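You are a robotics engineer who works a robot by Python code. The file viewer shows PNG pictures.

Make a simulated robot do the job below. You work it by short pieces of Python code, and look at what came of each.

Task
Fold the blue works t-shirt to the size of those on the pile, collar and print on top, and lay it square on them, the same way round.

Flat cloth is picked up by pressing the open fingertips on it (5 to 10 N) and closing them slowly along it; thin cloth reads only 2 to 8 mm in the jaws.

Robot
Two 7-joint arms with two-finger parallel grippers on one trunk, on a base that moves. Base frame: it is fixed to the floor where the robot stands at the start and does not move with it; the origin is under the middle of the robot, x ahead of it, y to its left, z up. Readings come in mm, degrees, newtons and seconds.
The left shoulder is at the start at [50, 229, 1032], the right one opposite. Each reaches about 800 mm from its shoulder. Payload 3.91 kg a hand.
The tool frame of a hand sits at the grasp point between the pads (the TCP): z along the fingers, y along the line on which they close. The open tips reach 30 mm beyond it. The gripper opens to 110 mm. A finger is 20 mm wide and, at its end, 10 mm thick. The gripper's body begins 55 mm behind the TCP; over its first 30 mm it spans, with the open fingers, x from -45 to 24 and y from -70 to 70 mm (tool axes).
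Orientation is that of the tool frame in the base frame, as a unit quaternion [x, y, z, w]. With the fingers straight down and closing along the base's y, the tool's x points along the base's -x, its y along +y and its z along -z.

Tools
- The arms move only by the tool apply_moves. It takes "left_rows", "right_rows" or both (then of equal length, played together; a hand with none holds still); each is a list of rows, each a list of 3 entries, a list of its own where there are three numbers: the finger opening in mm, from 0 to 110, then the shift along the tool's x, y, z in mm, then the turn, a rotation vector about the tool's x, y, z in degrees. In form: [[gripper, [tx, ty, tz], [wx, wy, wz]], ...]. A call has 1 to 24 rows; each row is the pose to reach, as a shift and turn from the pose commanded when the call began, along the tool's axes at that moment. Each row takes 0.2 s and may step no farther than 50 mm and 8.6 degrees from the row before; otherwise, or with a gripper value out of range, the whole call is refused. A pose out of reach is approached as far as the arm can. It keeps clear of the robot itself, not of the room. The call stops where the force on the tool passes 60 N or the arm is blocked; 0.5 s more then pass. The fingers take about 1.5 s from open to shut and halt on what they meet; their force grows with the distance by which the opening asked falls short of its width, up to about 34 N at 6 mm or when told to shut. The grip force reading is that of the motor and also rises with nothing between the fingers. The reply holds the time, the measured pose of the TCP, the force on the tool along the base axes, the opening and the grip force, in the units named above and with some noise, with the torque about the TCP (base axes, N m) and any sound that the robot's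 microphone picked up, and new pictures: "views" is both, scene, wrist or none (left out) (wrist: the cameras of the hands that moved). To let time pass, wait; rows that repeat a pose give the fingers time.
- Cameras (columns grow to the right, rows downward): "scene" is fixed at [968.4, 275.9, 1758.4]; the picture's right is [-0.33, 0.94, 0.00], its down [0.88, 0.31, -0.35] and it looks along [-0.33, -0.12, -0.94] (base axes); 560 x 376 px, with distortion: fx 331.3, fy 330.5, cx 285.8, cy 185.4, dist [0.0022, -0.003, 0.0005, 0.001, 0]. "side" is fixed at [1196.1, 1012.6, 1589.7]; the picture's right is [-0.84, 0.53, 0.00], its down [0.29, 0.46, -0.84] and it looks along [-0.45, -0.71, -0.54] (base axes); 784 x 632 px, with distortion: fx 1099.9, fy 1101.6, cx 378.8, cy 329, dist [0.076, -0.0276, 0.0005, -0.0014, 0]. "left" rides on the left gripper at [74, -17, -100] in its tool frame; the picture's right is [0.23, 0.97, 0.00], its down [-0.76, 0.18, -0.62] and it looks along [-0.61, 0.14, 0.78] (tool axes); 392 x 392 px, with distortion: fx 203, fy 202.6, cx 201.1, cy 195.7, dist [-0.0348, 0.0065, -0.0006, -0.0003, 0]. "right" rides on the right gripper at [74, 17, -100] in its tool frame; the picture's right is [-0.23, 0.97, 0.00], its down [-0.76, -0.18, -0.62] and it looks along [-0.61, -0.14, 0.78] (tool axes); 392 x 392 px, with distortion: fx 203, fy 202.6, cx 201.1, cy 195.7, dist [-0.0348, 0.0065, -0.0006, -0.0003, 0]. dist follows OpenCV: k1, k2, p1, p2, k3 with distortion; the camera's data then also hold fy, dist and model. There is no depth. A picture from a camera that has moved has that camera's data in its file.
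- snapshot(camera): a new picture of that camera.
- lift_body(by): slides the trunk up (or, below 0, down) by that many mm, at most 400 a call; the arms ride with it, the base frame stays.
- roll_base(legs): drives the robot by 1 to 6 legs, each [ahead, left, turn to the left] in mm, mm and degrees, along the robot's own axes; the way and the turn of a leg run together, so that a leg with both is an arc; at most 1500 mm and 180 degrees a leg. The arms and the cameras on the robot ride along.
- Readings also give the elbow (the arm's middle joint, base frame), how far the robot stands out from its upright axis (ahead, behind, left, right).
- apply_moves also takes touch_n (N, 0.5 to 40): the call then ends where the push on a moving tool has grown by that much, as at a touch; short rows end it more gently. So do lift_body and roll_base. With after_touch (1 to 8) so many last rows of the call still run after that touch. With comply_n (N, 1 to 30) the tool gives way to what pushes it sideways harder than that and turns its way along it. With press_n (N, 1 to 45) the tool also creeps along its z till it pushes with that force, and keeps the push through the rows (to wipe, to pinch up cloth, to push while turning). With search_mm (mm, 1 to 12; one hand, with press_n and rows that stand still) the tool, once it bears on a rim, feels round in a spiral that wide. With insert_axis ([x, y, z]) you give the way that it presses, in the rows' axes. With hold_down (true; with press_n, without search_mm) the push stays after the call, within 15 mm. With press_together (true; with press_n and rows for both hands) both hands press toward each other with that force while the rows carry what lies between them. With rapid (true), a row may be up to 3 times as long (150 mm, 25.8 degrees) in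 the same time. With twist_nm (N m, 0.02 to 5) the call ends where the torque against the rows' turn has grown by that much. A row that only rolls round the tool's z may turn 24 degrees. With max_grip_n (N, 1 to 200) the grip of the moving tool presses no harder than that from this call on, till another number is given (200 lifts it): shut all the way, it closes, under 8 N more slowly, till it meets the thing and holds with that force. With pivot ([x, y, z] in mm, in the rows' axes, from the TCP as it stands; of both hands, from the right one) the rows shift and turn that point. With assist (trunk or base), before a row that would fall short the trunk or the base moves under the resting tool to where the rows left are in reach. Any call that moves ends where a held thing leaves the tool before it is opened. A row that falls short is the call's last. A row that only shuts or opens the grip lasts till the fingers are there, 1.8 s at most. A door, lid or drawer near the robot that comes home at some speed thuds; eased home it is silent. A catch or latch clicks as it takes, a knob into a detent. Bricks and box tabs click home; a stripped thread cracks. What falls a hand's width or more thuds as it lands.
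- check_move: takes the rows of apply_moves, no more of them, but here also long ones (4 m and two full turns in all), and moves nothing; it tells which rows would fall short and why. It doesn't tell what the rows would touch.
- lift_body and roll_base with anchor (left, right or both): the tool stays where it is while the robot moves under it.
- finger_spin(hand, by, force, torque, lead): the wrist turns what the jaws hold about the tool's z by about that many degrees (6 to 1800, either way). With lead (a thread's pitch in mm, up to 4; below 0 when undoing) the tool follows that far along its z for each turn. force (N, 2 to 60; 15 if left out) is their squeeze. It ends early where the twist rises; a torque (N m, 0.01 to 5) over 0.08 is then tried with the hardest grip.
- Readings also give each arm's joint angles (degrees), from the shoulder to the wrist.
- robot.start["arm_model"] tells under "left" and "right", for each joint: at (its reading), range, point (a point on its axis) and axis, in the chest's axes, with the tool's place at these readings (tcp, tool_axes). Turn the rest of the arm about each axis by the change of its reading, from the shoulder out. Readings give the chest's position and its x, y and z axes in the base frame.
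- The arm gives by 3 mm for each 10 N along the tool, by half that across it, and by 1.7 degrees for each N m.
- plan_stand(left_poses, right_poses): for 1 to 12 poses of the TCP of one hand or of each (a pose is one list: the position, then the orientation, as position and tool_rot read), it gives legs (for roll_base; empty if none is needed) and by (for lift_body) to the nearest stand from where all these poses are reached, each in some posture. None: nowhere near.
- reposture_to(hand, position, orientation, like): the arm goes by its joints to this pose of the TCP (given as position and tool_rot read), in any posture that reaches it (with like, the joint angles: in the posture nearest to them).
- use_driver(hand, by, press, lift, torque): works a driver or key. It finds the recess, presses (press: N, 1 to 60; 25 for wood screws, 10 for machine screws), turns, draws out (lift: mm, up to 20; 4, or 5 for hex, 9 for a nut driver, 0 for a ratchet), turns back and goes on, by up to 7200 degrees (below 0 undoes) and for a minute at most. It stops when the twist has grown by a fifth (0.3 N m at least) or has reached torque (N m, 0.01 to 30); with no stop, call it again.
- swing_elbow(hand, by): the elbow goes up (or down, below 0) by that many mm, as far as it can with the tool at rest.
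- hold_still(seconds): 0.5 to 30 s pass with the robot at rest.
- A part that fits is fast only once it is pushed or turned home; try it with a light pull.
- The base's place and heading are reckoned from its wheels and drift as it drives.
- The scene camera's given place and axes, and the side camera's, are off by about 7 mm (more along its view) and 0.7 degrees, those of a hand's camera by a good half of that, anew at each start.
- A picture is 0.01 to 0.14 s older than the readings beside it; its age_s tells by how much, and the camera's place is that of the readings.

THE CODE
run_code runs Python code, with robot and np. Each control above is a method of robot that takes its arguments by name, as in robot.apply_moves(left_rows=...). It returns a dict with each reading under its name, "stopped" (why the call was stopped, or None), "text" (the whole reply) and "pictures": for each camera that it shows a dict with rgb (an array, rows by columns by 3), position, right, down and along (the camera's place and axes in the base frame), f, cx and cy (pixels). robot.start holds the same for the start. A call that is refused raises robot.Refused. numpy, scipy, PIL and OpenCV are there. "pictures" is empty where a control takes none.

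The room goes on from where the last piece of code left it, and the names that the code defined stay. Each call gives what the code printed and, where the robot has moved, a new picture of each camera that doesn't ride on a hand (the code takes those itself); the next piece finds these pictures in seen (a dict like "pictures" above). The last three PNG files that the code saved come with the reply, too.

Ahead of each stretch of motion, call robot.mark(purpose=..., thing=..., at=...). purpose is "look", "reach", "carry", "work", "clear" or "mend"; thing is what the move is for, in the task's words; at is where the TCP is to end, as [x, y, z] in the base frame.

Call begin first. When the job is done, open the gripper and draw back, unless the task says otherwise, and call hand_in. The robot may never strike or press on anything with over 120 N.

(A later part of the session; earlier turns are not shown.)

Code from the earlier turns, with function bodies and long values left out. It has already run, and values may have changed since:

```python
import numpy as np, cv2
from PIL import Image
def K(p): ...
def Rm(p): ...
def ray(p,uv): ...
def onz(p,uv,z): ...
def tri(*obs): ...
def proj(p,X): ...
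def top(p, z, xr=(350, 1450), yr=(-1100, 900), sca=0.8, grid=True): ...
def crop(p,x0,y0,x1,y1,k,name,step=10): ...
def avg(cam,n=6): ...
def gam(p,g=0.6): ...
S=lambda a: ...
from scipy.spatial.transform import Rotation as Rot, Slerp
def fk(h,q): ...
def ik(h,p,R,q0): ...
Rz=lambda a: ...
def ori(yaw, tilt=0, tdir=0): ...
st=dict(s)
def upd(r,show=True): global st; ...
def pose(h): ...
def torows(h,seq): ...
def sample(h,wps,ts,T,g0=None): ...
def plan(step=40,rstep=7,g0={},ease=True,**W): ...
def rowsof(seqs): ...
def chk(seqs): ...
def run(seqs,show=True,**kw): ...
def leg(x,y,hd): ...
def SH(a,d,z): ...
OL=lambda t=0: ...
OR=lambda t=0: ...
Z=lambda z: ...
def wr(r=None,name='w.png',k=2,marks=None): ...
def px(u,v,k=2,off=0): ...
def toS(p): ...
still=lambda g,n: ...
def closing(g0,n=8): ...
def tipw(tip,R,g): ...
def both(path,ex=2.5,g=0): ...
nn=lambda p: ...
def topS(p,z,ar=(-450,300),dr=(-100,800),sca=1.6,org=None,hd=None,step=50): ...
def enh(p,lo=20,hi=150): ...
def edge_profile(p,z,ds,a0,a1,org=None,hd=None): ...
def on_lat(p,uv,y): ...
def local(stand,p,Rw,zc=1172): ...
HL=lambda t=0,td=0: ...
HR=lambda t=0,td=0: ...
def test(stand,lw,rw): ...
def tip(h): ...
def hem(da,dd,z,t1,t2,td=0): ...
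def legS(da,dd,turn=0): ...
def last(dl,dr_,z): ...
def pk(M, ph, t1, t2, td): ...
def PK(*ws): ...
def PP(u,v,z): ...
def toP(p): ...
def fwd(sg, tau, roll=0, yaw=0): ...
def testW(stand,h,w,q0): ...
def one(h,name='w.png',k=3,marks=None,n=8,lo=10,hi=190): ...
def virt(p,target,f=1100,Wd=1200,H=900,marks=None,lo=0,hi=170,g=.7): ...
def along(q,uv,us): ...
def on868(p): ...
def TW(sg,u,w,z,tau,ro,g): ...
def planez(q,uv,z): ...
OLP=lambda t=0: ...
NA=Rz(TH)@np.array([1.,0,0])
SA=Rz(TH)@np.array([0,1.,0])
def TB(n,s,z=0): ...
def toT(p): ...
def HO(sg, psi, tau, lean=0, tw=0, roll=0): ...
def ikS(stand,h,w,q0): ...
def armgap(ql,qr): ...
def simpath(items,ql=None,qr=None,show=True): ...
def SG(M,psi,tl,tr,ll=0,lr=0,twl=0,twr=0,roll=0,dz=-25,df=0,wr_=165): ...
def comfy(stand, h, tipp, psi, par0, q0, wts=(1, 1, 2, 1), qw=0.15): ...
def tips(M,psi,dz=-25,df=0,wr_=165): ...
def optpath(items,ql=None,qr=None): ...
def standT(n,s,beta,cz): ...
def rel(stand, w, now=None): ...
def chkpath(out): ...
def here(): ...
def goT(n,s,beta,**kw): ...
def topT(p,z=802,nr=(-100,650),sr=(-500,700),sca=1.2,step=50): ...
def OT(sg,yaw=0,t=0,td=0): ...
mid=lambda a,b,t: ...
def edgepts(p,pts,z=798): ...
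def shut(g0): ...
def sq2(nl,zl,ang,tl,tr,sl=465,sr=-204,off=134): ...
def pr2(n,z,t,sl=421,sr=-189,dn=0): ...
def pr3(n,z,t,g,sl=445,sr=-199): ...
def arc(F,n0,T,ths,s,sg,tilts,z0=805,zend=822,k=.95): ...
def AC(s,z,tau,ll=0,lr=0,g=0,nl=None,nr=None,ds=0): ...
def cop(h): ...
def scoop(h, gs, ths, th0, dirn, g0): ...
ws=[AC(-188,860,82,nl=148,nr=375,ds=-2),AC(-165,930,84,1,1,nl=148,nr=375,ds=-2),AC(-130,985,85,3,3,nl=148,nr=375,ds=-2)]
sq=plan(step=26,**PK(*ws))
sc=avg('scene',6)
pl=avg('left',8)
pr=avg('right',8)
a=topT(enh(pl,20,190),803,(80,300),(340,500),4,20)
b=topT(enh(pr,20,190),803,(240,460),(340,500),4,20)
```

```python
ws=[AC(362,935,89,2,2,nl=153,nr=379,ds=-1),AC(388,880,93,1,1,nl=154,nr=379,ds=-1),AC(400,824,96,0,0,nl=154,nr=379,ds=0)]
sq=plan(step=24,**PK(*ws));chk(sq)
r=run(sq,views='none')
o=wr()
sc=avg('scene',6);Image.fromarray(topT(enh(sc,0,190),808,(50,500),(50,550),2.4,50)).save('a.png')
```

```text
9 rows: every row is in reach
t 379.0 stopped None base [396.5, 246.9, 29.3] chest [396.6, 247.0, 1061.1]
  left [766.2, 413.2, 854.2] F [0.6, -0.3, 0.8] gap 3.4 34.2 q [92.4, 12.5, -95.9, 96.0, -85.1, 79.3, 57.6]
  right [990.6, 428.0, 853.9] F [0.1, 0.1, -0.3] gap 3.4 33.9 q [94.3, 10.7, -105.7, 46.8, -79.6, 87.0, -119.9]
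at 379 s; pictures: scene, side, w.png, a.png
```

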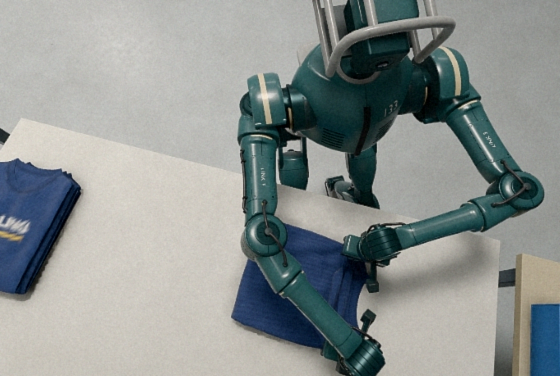

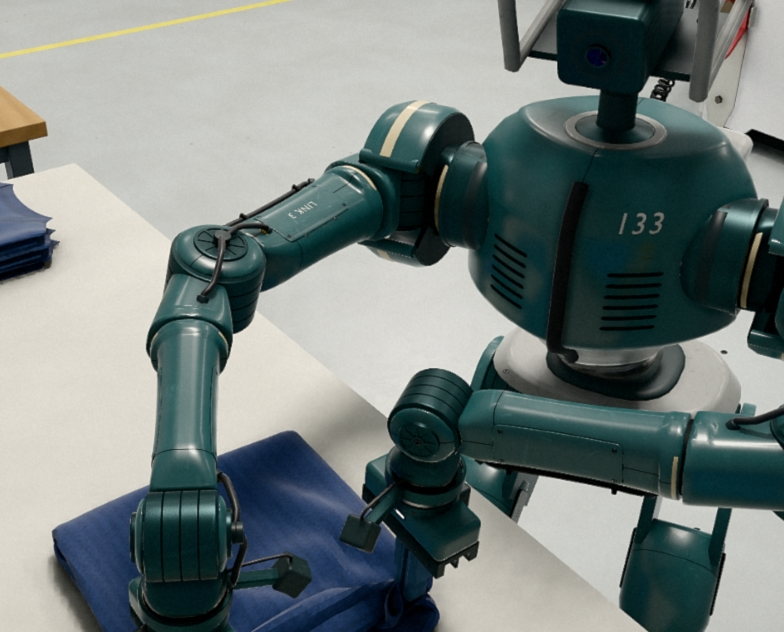

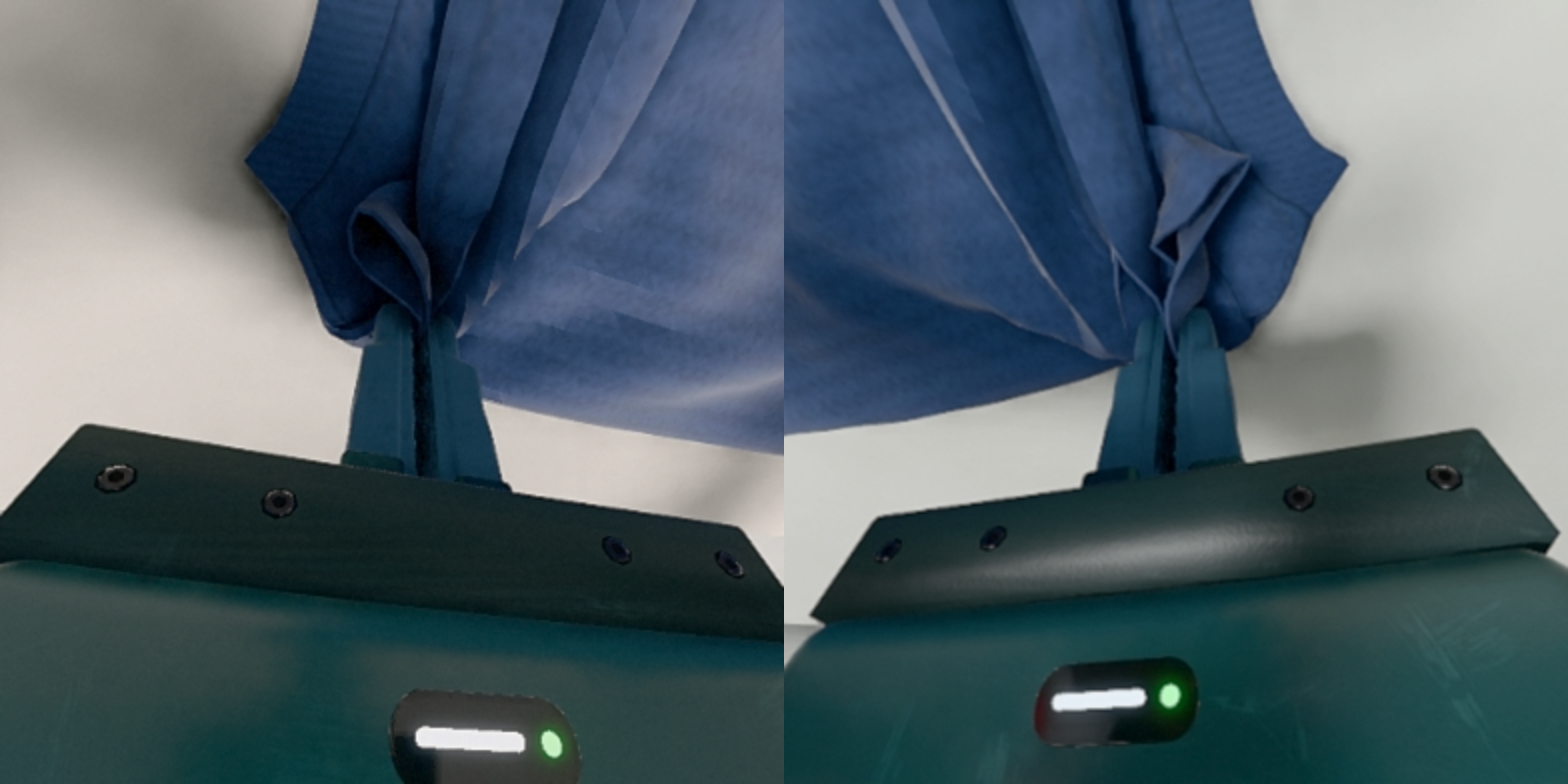

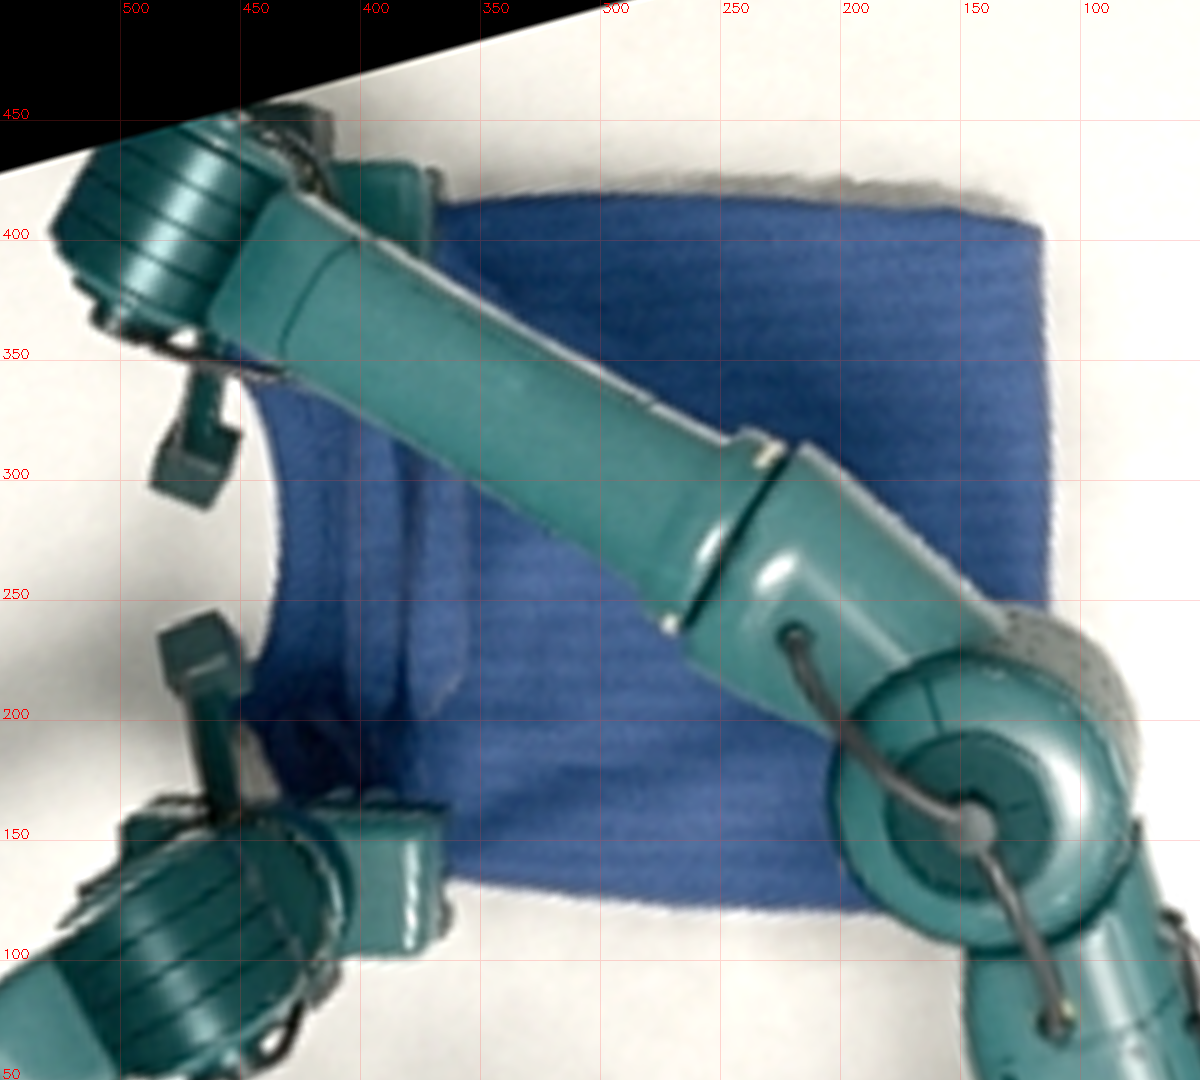

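```python
Sn=here()
for tau in(101.5,106,110,114):
    its=[(Sn,)+AC(414,807,tau,nl=154,nr=378)];simpath(its);chkpath(its)
print(toT(np.array(st['robot x, y, heading'][:2]+[0])))
```

```text
[ 396  247   29 1061] L [ 89  17 -95  97 -85  75  53] 0.0 R [  91    0 -107   31  -81   91 -125] 0.0 gap 175
every row is in reach
[ 396  247   29 1061] L [ 87  20 -94  97 -83  73  50] 0.0 R [  88   -8 -108   16  -84   96 -131] 0.0 gap 158
every row is in reach
[ 396  247   29 1061] L [ 85  22 -92  97 -82  71  47] 0.0 R [  87  -13 -110    8  -85   98 -135] 7.1 gap 148
right hand would fall short: row 1 (row 1: the arm is stretched; short by 6.0 mm and 3.0 degrees; no clear posture reaches the last pose from here; it does with the base 100.0 mm ahead and 0.0 to the left; it does with the tool turned by [30.0, 2.0, 0.0] degrees about the base axes; with assist the robot looks for a place from which the rows are in reach)
[ 396  247   29 1061] L [ 83  24 -91  96 -80  70  44] 0.0 R [  87  -14 -113    8  -85  100 -134] 15.6 gap 150
right hand would fall short: row 1 (row 1: the arm is stretched; short by 11.0 mm and 6.0 degrees; no clear posture reaches the last pose from here; it does with the base 100.0 mm ahead and 0.0 to the left; it does with the tool turned by [22.0, -18.0, 9.0] degrees about the base axes; with assist the robot looks for a place from which the rows are in reach)
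[-226.  263.    0.]
at 379 s; pictures: scene, side
```

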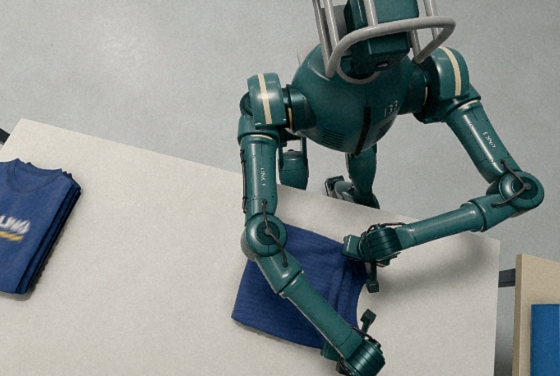

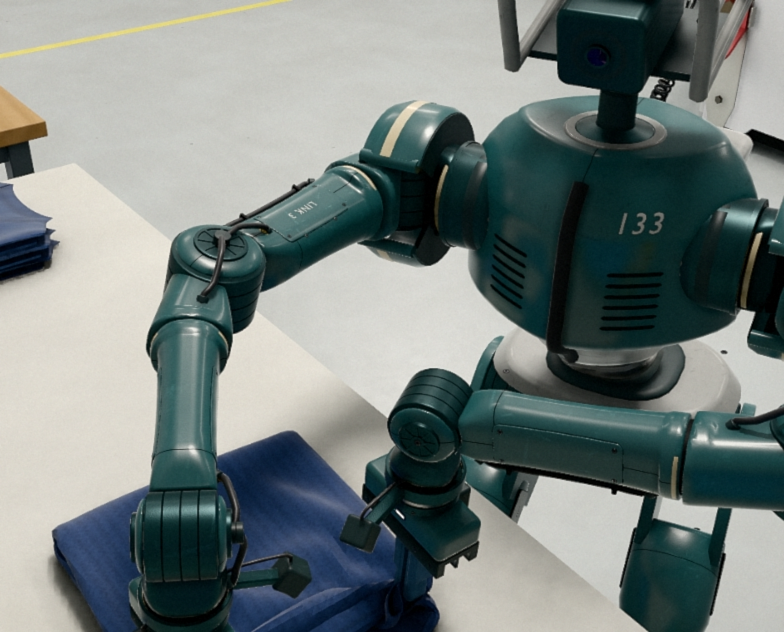

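```python
r=goT(-230,263+85,25.3,anchor='both')
robot.mark(purpose='reach',thing='collar-end corners of the folded blue works t-shirt',at=[float(v) for v in TB(265,420,836)])
lt,rt=toT(tip('left')),toT(tip('right'))
pl=avg('left',8);pr=avg('right',8)
a=topT(enh(pl,10,170),803,(100,260),(360,490),5,10);b=topT(enh(pr,10,170),803,(270,430),(360,490),5,10)
Image.fromarray(np.hstack([a,b])).save('b.png')
```

```text
t 381.6 stopped None base [389.6, 330.5, 28.9] chest [388.3, 330.9, 1060.6]
  left [767.9, 412.4, 854.2] F [0.3, 0.1, 0.8] gap 3.4 34.0 q [92.1, -1.1, -95.3, 89.2, -85.4, 79.3, 64.6]
  right [992.0, 427.4, 853.8] F [0.0, 0.0, -0.5] gap 3.4 34.1 q [97.9, 26.7, -108.5, 65.4, -80.0, 84.9, -118.0]
base nT [-227.  347.    0.] tips [156. 400. 824.] [380. 399. 824.]
at 382 s; pictures: scene, side, b.png
```

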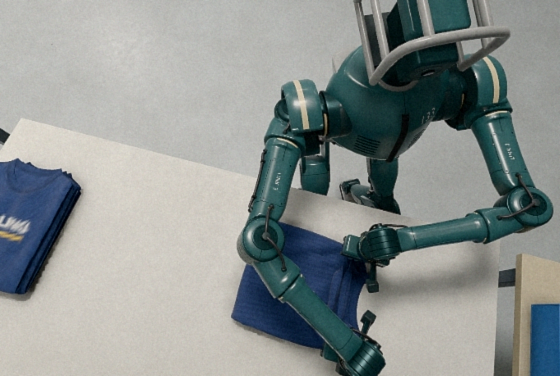

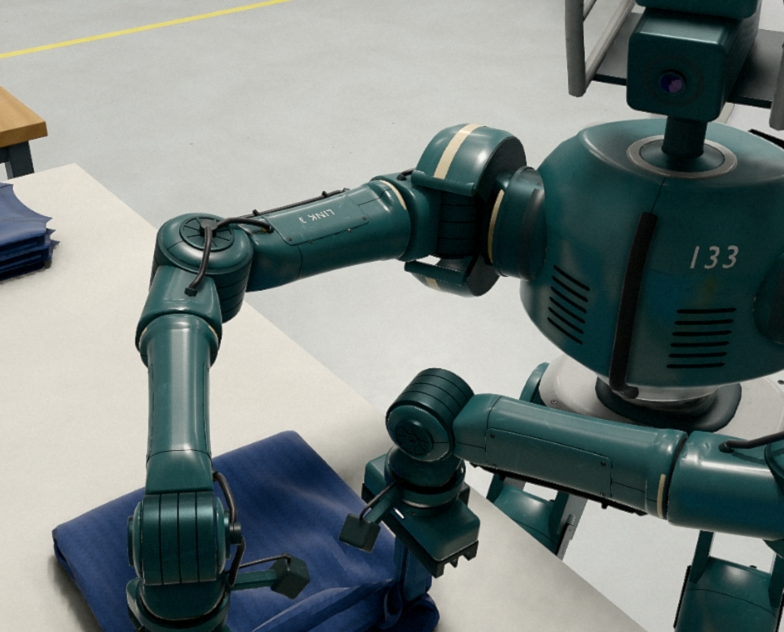

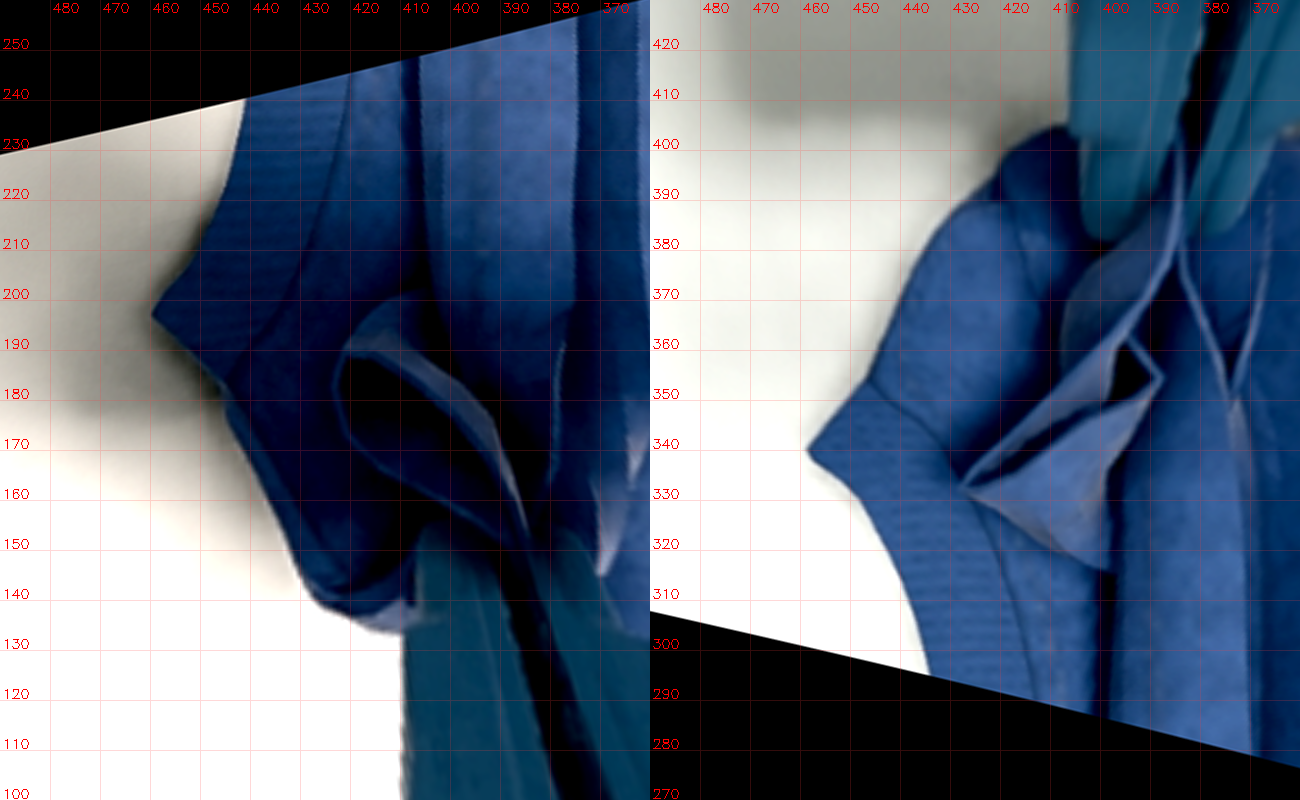

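```python
def SC(si,zi,g,th,nl=155,nr=379):
    # si, zi: the inner pad's tip
    c,s_=np.cos(np.radians(th)),np.sin(np.radians(th))
    return AC(si+g/2*c,zi-g/2*s_,90+th,g=g,nl=nl,nr=nr)
ws=[SC(394,826,3.4,8),SC(390,827,3.4,10)]
ws=[tuple((p,R_,0) for p,R_,g in w) for w in ws]+[SC(390,827,15,11),SC(390,828,28,11.5),SC(390,829,41,12),SC(390,829,54,12),SC(390,826,54,12),SC(390,819,54,12)]
sq=PK(*ws);chk(sq)
r=run(sq,views='none')
t0={h:(np.array(st[h+'_ft_force']),np.array(st[h+'_torque'])) for h in('left','right')}
print(toT(tip('left')),toT(tip('right')))
o=wr()
```

```text
8 rows: every row is in reach
t 383.7 stopped None base [389.6, 330.3, 28.9] chest [388.2, 330.2, 1060.6]
  left [765.2, 432.1, 843.3] F [0.4, -0.1, 1.1] gap 53.6 0.1 q [88.9, 5.5, -94.4, 92.6, -85.8, 75.0, 61.1]
  right [988.9, 447.5, 843.1] F [0.0, 0.1, -0.3] gap 53.8 0.1 q [96.1, 18.9, -110.0, 57.3, -81.0, 88.7, -118.3]
[154.7 416.3 813.9] [378.9 416.3 813.7]
at 384 s; pictures: scene, side, w.png
```

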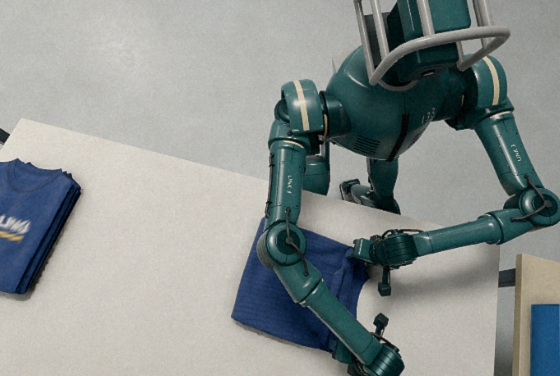

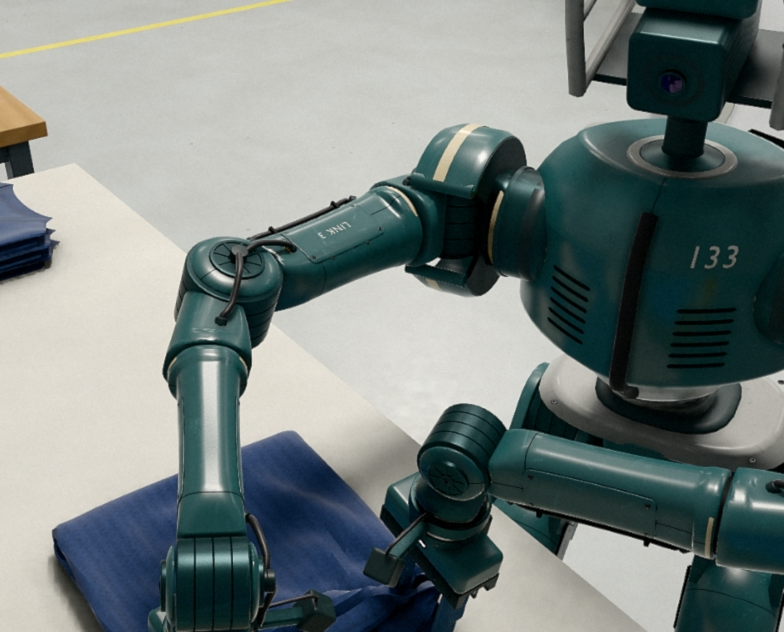

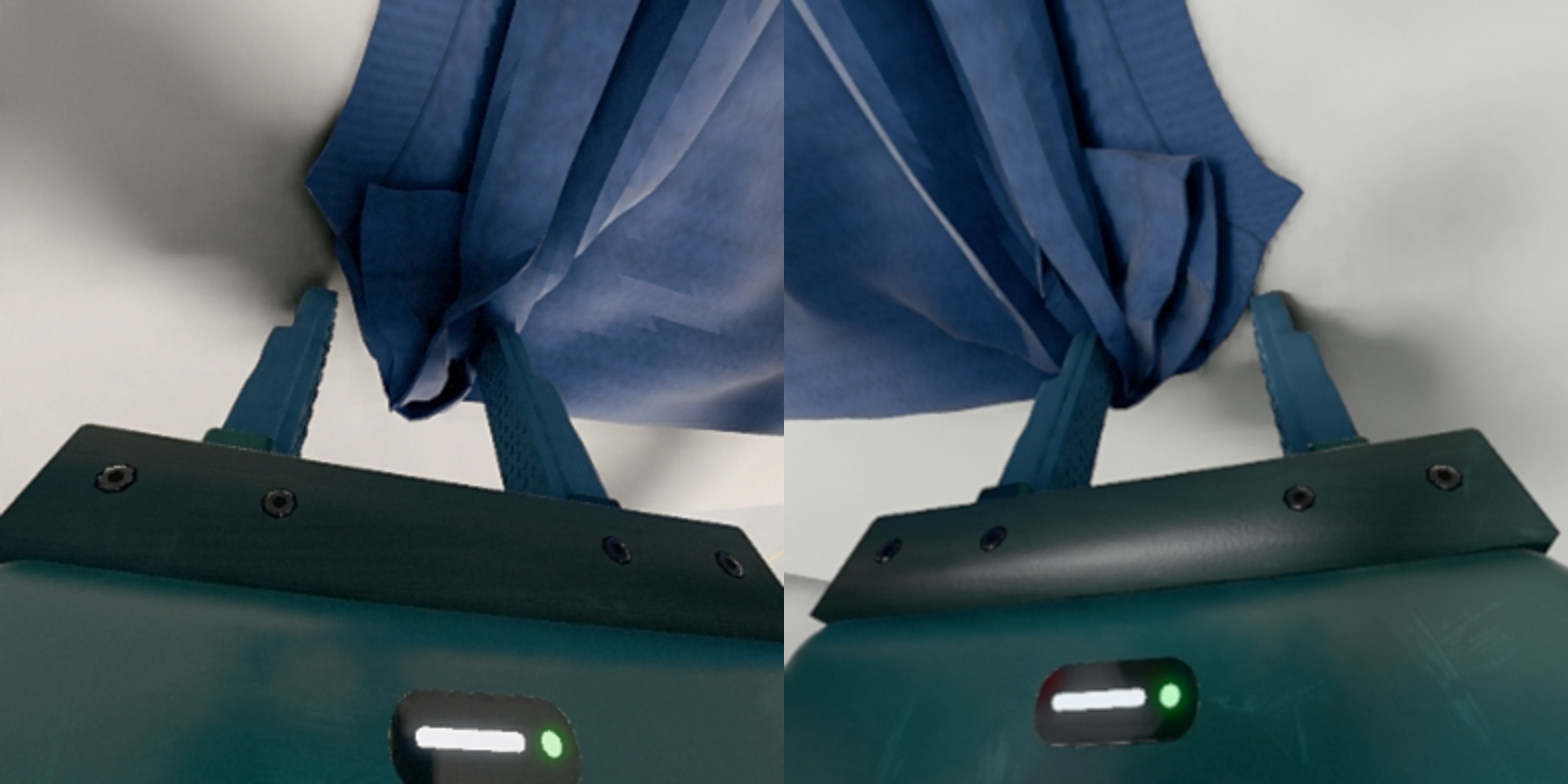

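```python
t0['left']=(np.array([.4,-.1,.6]),t0['left'][1])
r=upd(robot.apply_moves(left_rows=still(54,6),right_rows=still(54,6),press_n=8,views='none'))
for h in('left','right'): print(toT(tip(h)).round(1),cop(h),np.degrees(np.arcsin(-pose(h)[1][:,2]@SA)).round(1))
o=wr()
```

```text
t 385.6 stopped None base [389.6, 330.4, 28.9] chest [387.1, 330.2, 1060.6]
  left [764.6, 429.7, 835.8] F [-0.9, 0.3, 7.4] gap 53.6 0.0 q [88.1, 5.0, -95.0, 92.2, -86.5, 74.4, 61.2]
  right [989.1, 446.0, 837.1] F [0.9, 0.8, 7.3] gap 53.6 0.2 q [95.5, 19.5, -110.0, 57.9, -81.3, 87.5, -118.1]
[153.9 414.  806.4] (array([-1.3,  0.4,  6.8]), 'bearing point along s, n (mm):', np.float64(30.4), np.float64(-13.4)) 11.8
[379.  415.  807.7] (array([0.9, 0.7, 7.6]), 'bearing point along s, n (mm):', np.float64(28.8), np.float64(-7.3)) 11.4
at 386 s; pictures: scene, side, w.png
```

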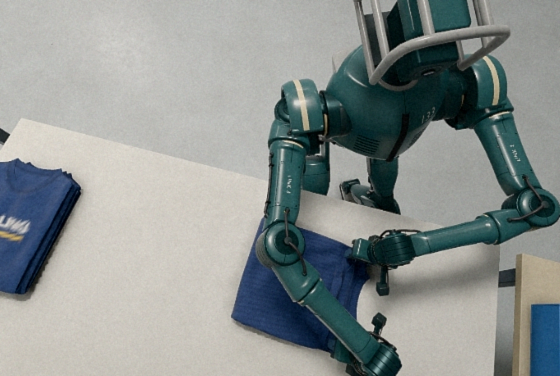

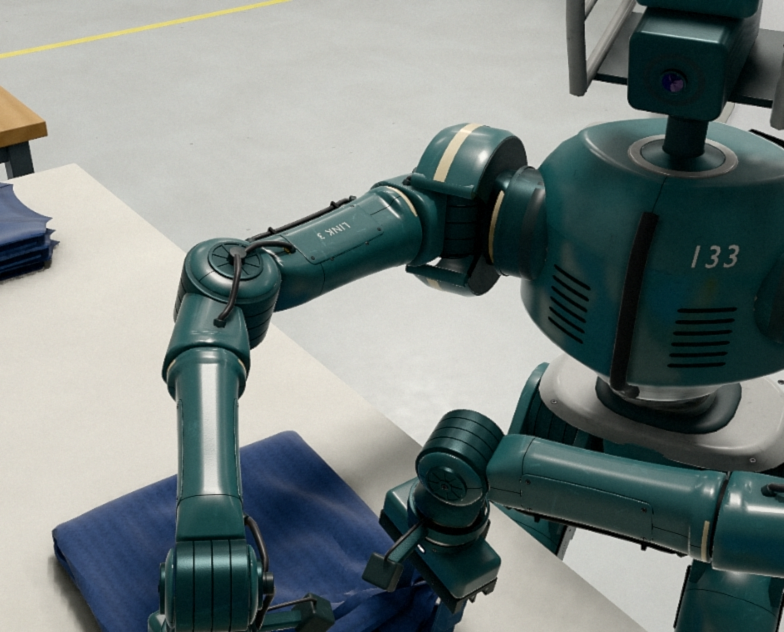

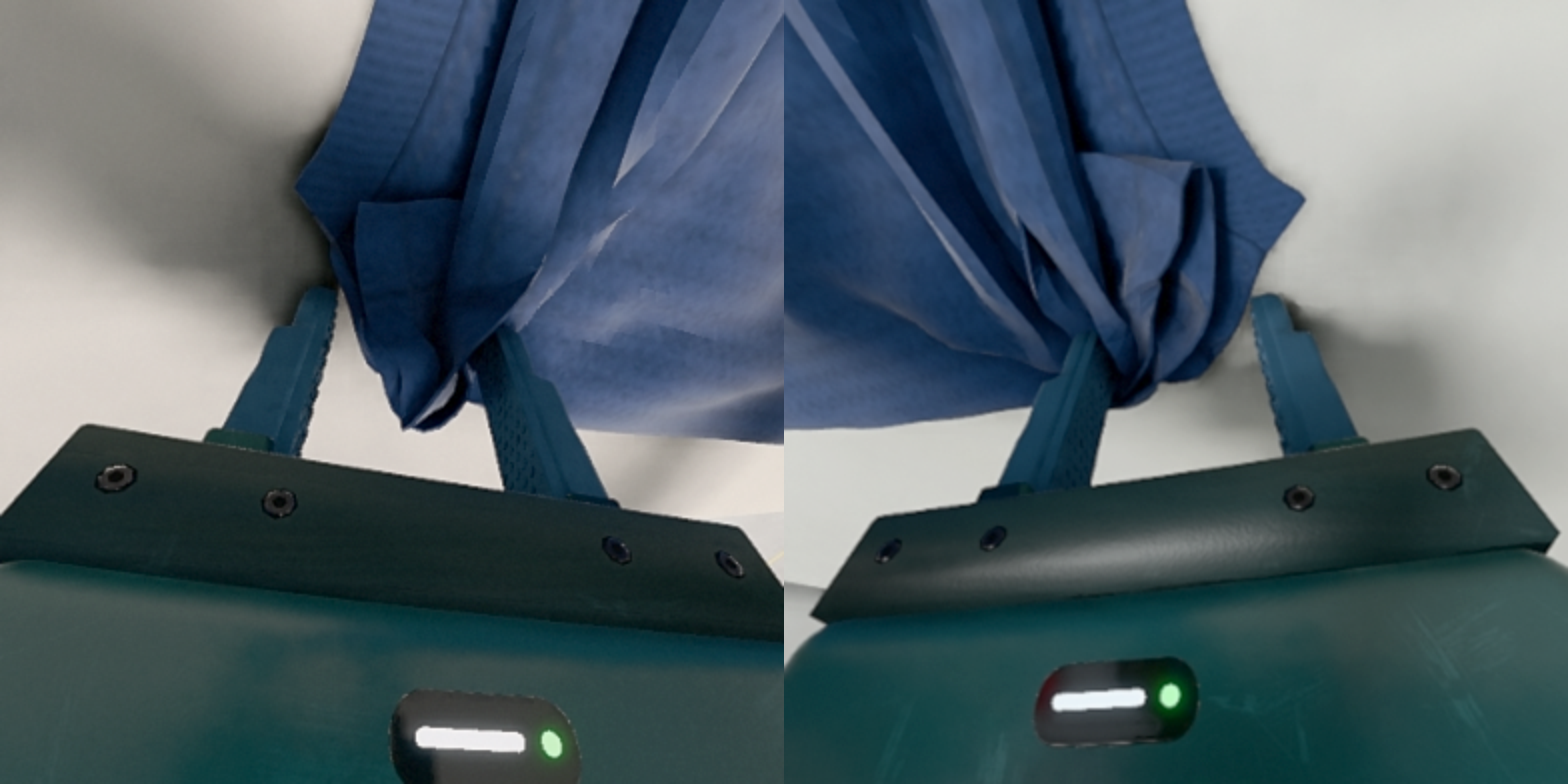

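```python
def tilt_now(h): return float(np.degrees(np.arcsin(-pose(h)[1][:,2]@SA)))
def scoop2(h,gs,ths,g0):
    # keeps the outer tip's low corner at its height
    p0=tip(h);R0h=pose(h)[1];th0=tilt_now(h);out=[]
    for g,th in zip(gs,ths):
        R_=Rot.from_rotvec(-NA*np.radians(th-th0)).as_matrix()@R0h
        dz=(max(g,10)/2+10)*np.sin(np.radians(th))-(g0/2+10)*np.sin(np.radians(th0))
        out.append(tipw(p0+Z(dz),R_,g))
    return out
sq={h:scoop2(h,[49,44,38,38],[11.7,12.4,13.6,13.6],54) for h in('left','right')}
r=run(sq,press_n=8,views='none')
for h in('left','right'): print(toT(tip(h)).round(1),cop(h),round(tilt_now(h),1))
o=wr()
```

```text
t 387.9 stopped None base [389.6, 330.3, 28.9] chest [387.1, 330.1, 1060.5]
  left [764.9, 429.5, 834.6] F [1.6, -1.9, 6.9] gap 37.3 0.0 q [87.1, 6.1, -94.4, 92.5, -86.2, 73.1, 60.2]
  right [988.5, 446.2, 835.4] F [-2.8, -4.7, 10.0] gap 31.3 0.0 q [95.1, 17.6, -110.6, 55.6, -81.5, 89.4, -118.5]
[154.2 412.6 805.5] (array([ 1.2, -1.8,  6.3]), 'bearing point along s, n (mm):', np.float64(22.5), np.float64(-7.8)) 14.0
[378.3 414.  806.3] (array([-2.8, -4.8, 10.3]), 'bearing point along s, n (mm):', np.float64(33.9), np.float64(-7.7)) 13.8
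at 388 s; pictures: scene, side, w.png
```

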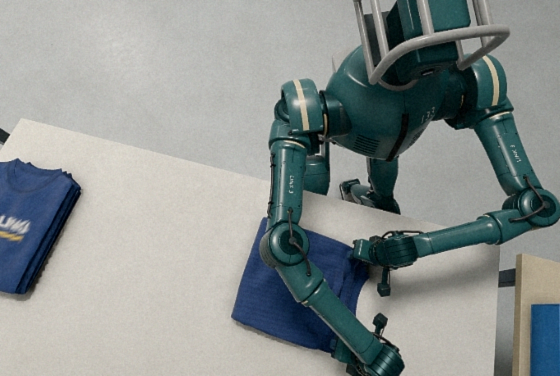

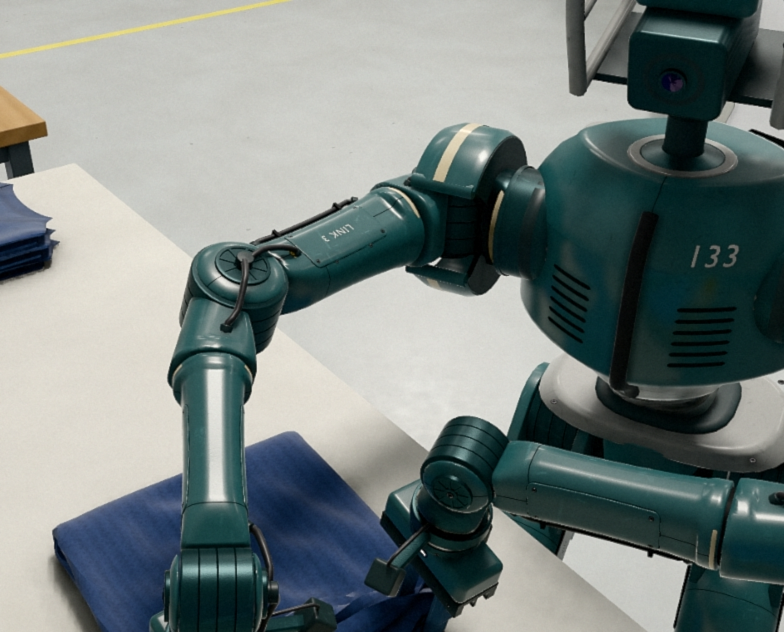

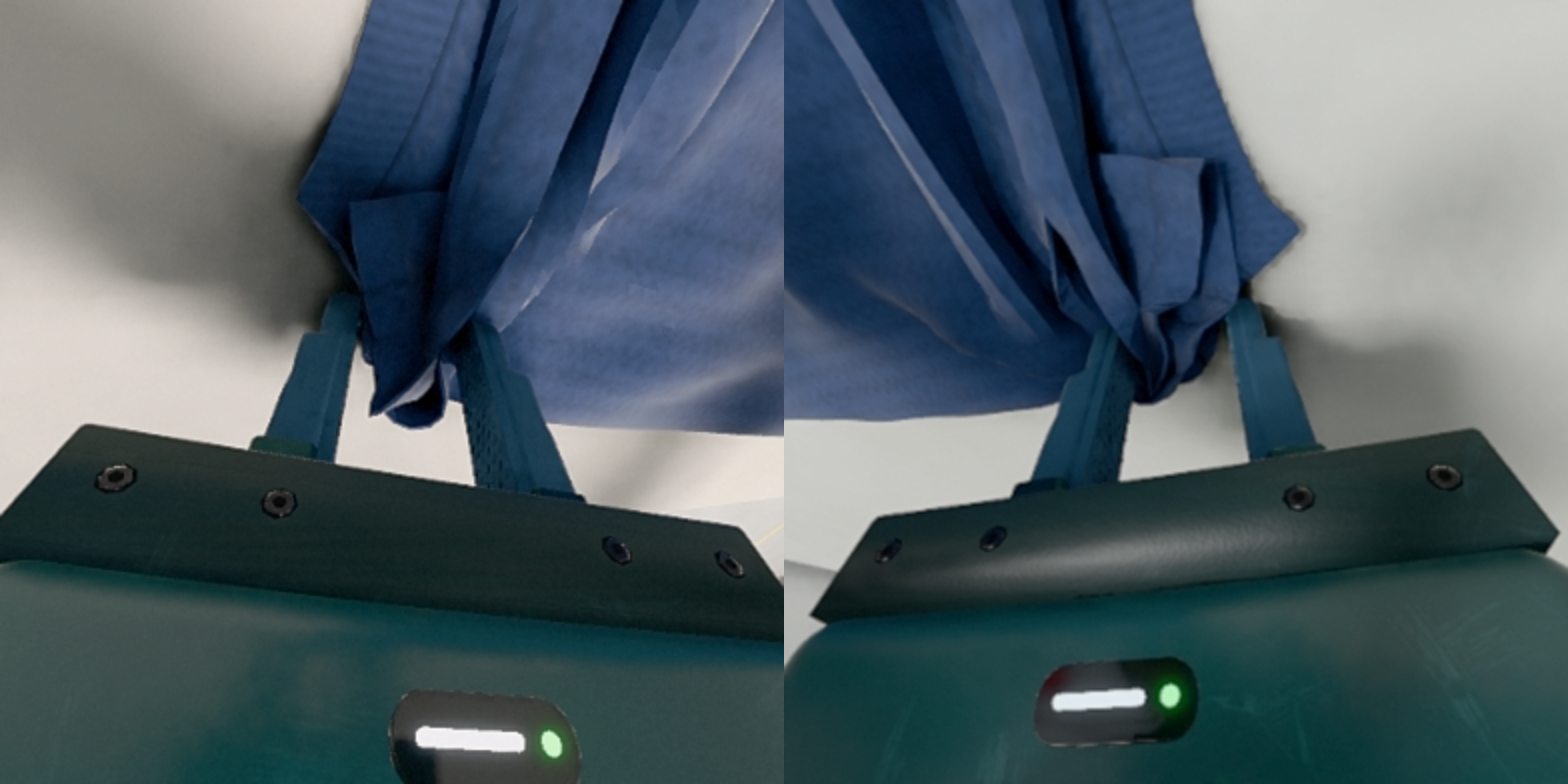

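```python
sq={h:scoop2(h,[31,25,19,13,0,0,0],[15.2,17,19.3,21.5,22.5,22.5,22.5],37) for h in('left','right')}
r=run(sq,press_n=7,views='none')
for h in('left','right'): print(toT(tip(h)).round(1),cop(h),round(tilt_now(h),1))
o=wr()
```

```text
t 389.8 stopped None base [389.6, 330.3, 28.9] chest [387.1, 330.2, 1060.5]
  left [764.7, 433.5, 831.7] F [0.7, -0.6, 7.7] gap 7.6 18.6 q [83.1, 10.9, -91.8, 93.9, -84.4, 68.2, 55.3]
  right [988.9, 450.0, 833.8] F [-0.3, -0.9, 8.6] gap 7.9 20.6 q [93.6, 9.6, -113.8, 45.3, -83.0, 96.3, -121.5]
[154.3 412.3 804. ] (array([ 0.3, -0.5,  7.1]), 'bearing point along s, n (mm):', np.float64(-6.3), np.float64(1.8)) 22.7
[379.  413.1 806.2] (array([-0.3, -1. ,  8.9]), 'bearing point along s, n (mm):', np.float64(-8.5), np.float64(-2.7)) 23.3
at 390 s; pictures: scene, side, w.png
```

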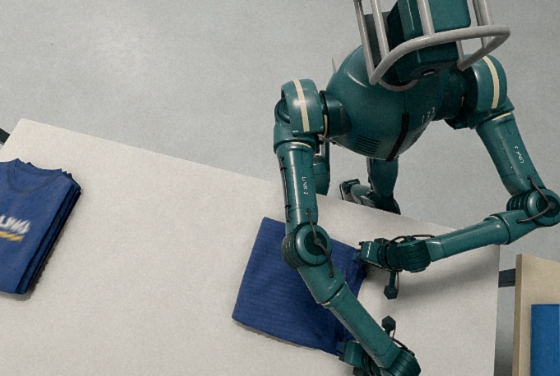

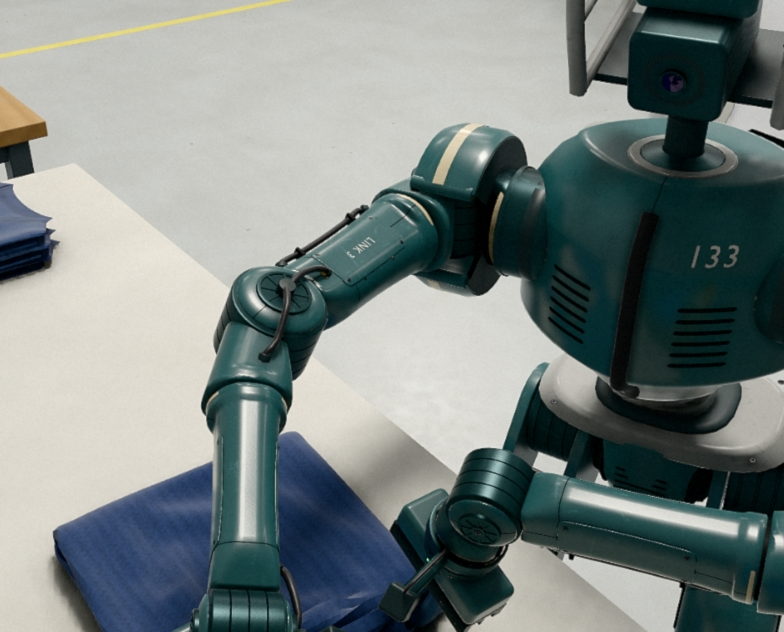

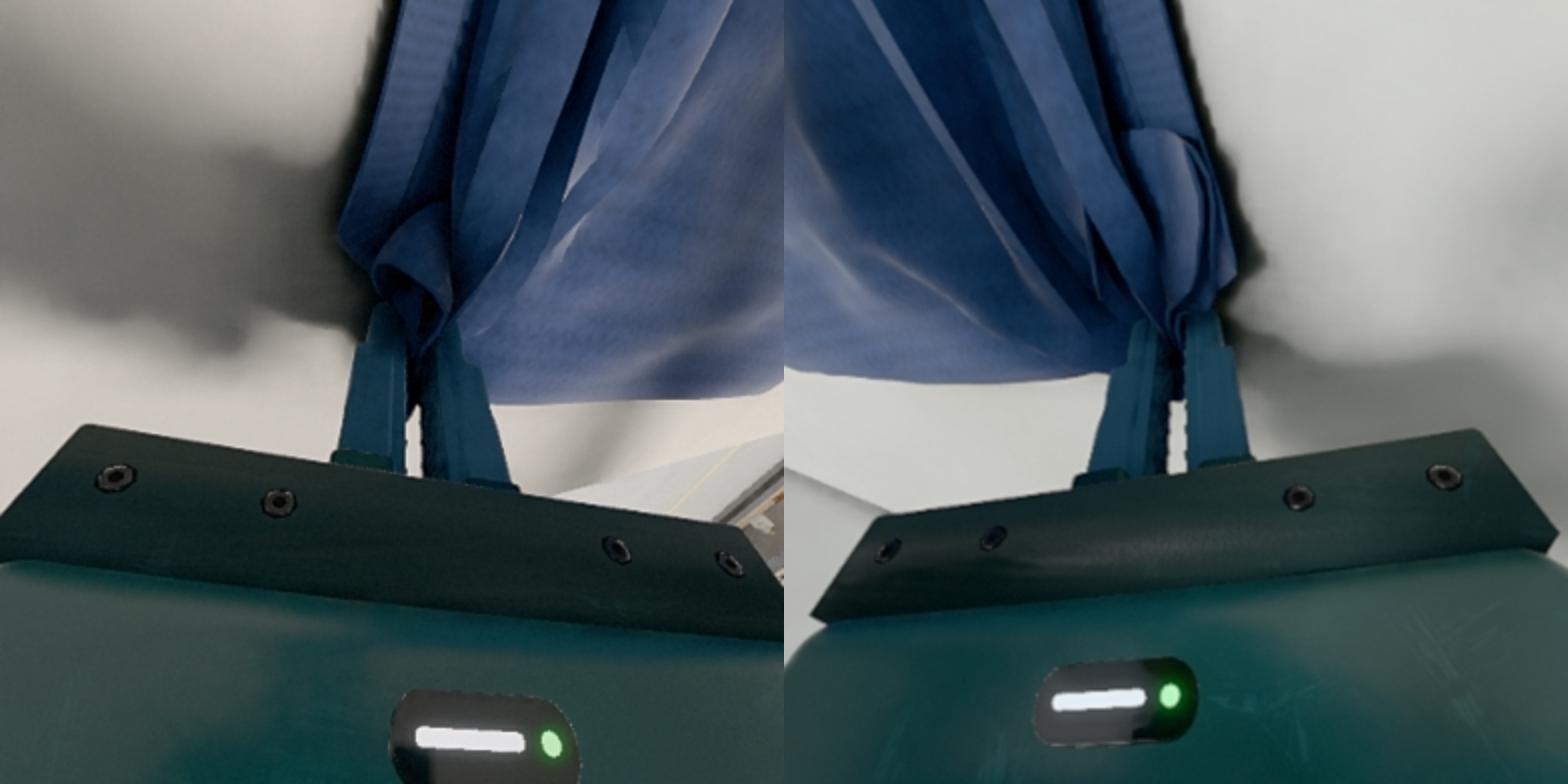

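```python
robot.mark(purpose='carry',thing='folded blue works t-shirt',at=[float(v) for v in PP(-320,0,895)])
ws=[AC(412,830,110,nl=154,nr=379),AC(400,905,98,nl=154,nr=379)]
sq=plan(step=18,**PK(*ws));chk(sq)
r=run(sq,views='none')
o=wr()
```

```text
7 rows: every row is in reach
t 391.8 stopped None base [389.6, 330.4, 28.9] chest [388.4, 330.3, 1060.6]
  left [766.8, 413.2, 930.8] F [0.7, -0.5, -0.1] gap 6.3 13.9 q [98.5, 0.1, -88.4, 88.7, -78.0, 85.2, 63.7]
  right [990.0, 429.8, 929.4] F [-0.5, 0.0, -1.1] gap 4.7 34.4 q [104.0, 25.1, -105.5, 63.1, -78.0, 94.6, -118.7]
at 392 s; pictures: scene, side, w.png
```

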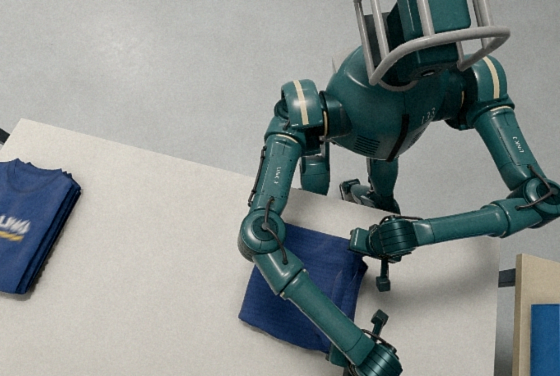

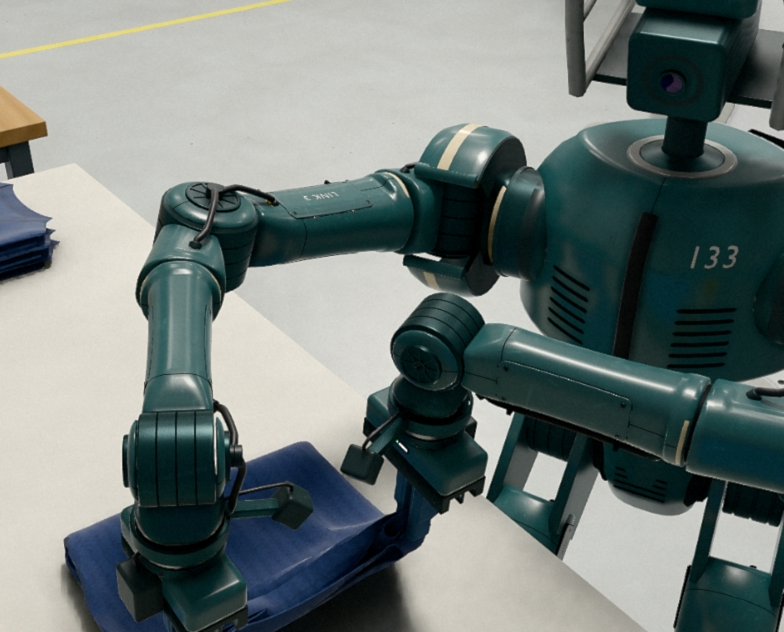

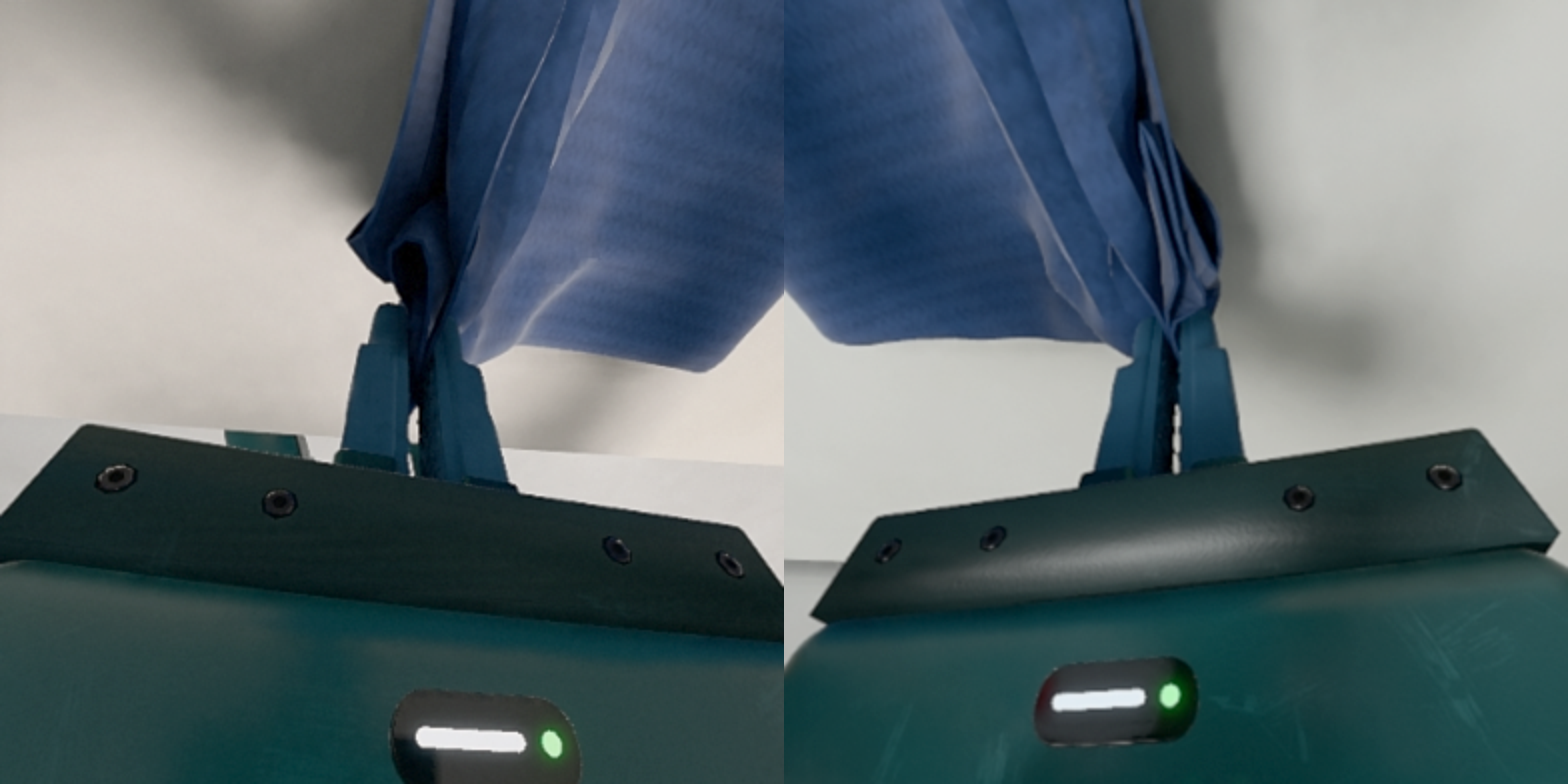

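```python
pl=avg('left',10);pr=avg('right',10);sd=avg('side',10)
def cr(p,x0,y0,x1,y1,k,lo=0,hi=120): return np.array(Image.fromarray(enh(p,lo,hi)['rgb'][y0:y1,x0:x1]).resize(((x1-x0)*k,(y1-y0)*k),Image.BICUBIC))
Image.fromarray(np.hstack([cr(pl,160,80,260,220,7,5,110),cr(pr,140,50,240,190,7,5,110)])).save('a.png')
Image.fromarray(cr(sd,40,420,480,632,3,0,110)).save('b.png')
```

```text
at 392 s; pictures: a.png, b.png
```

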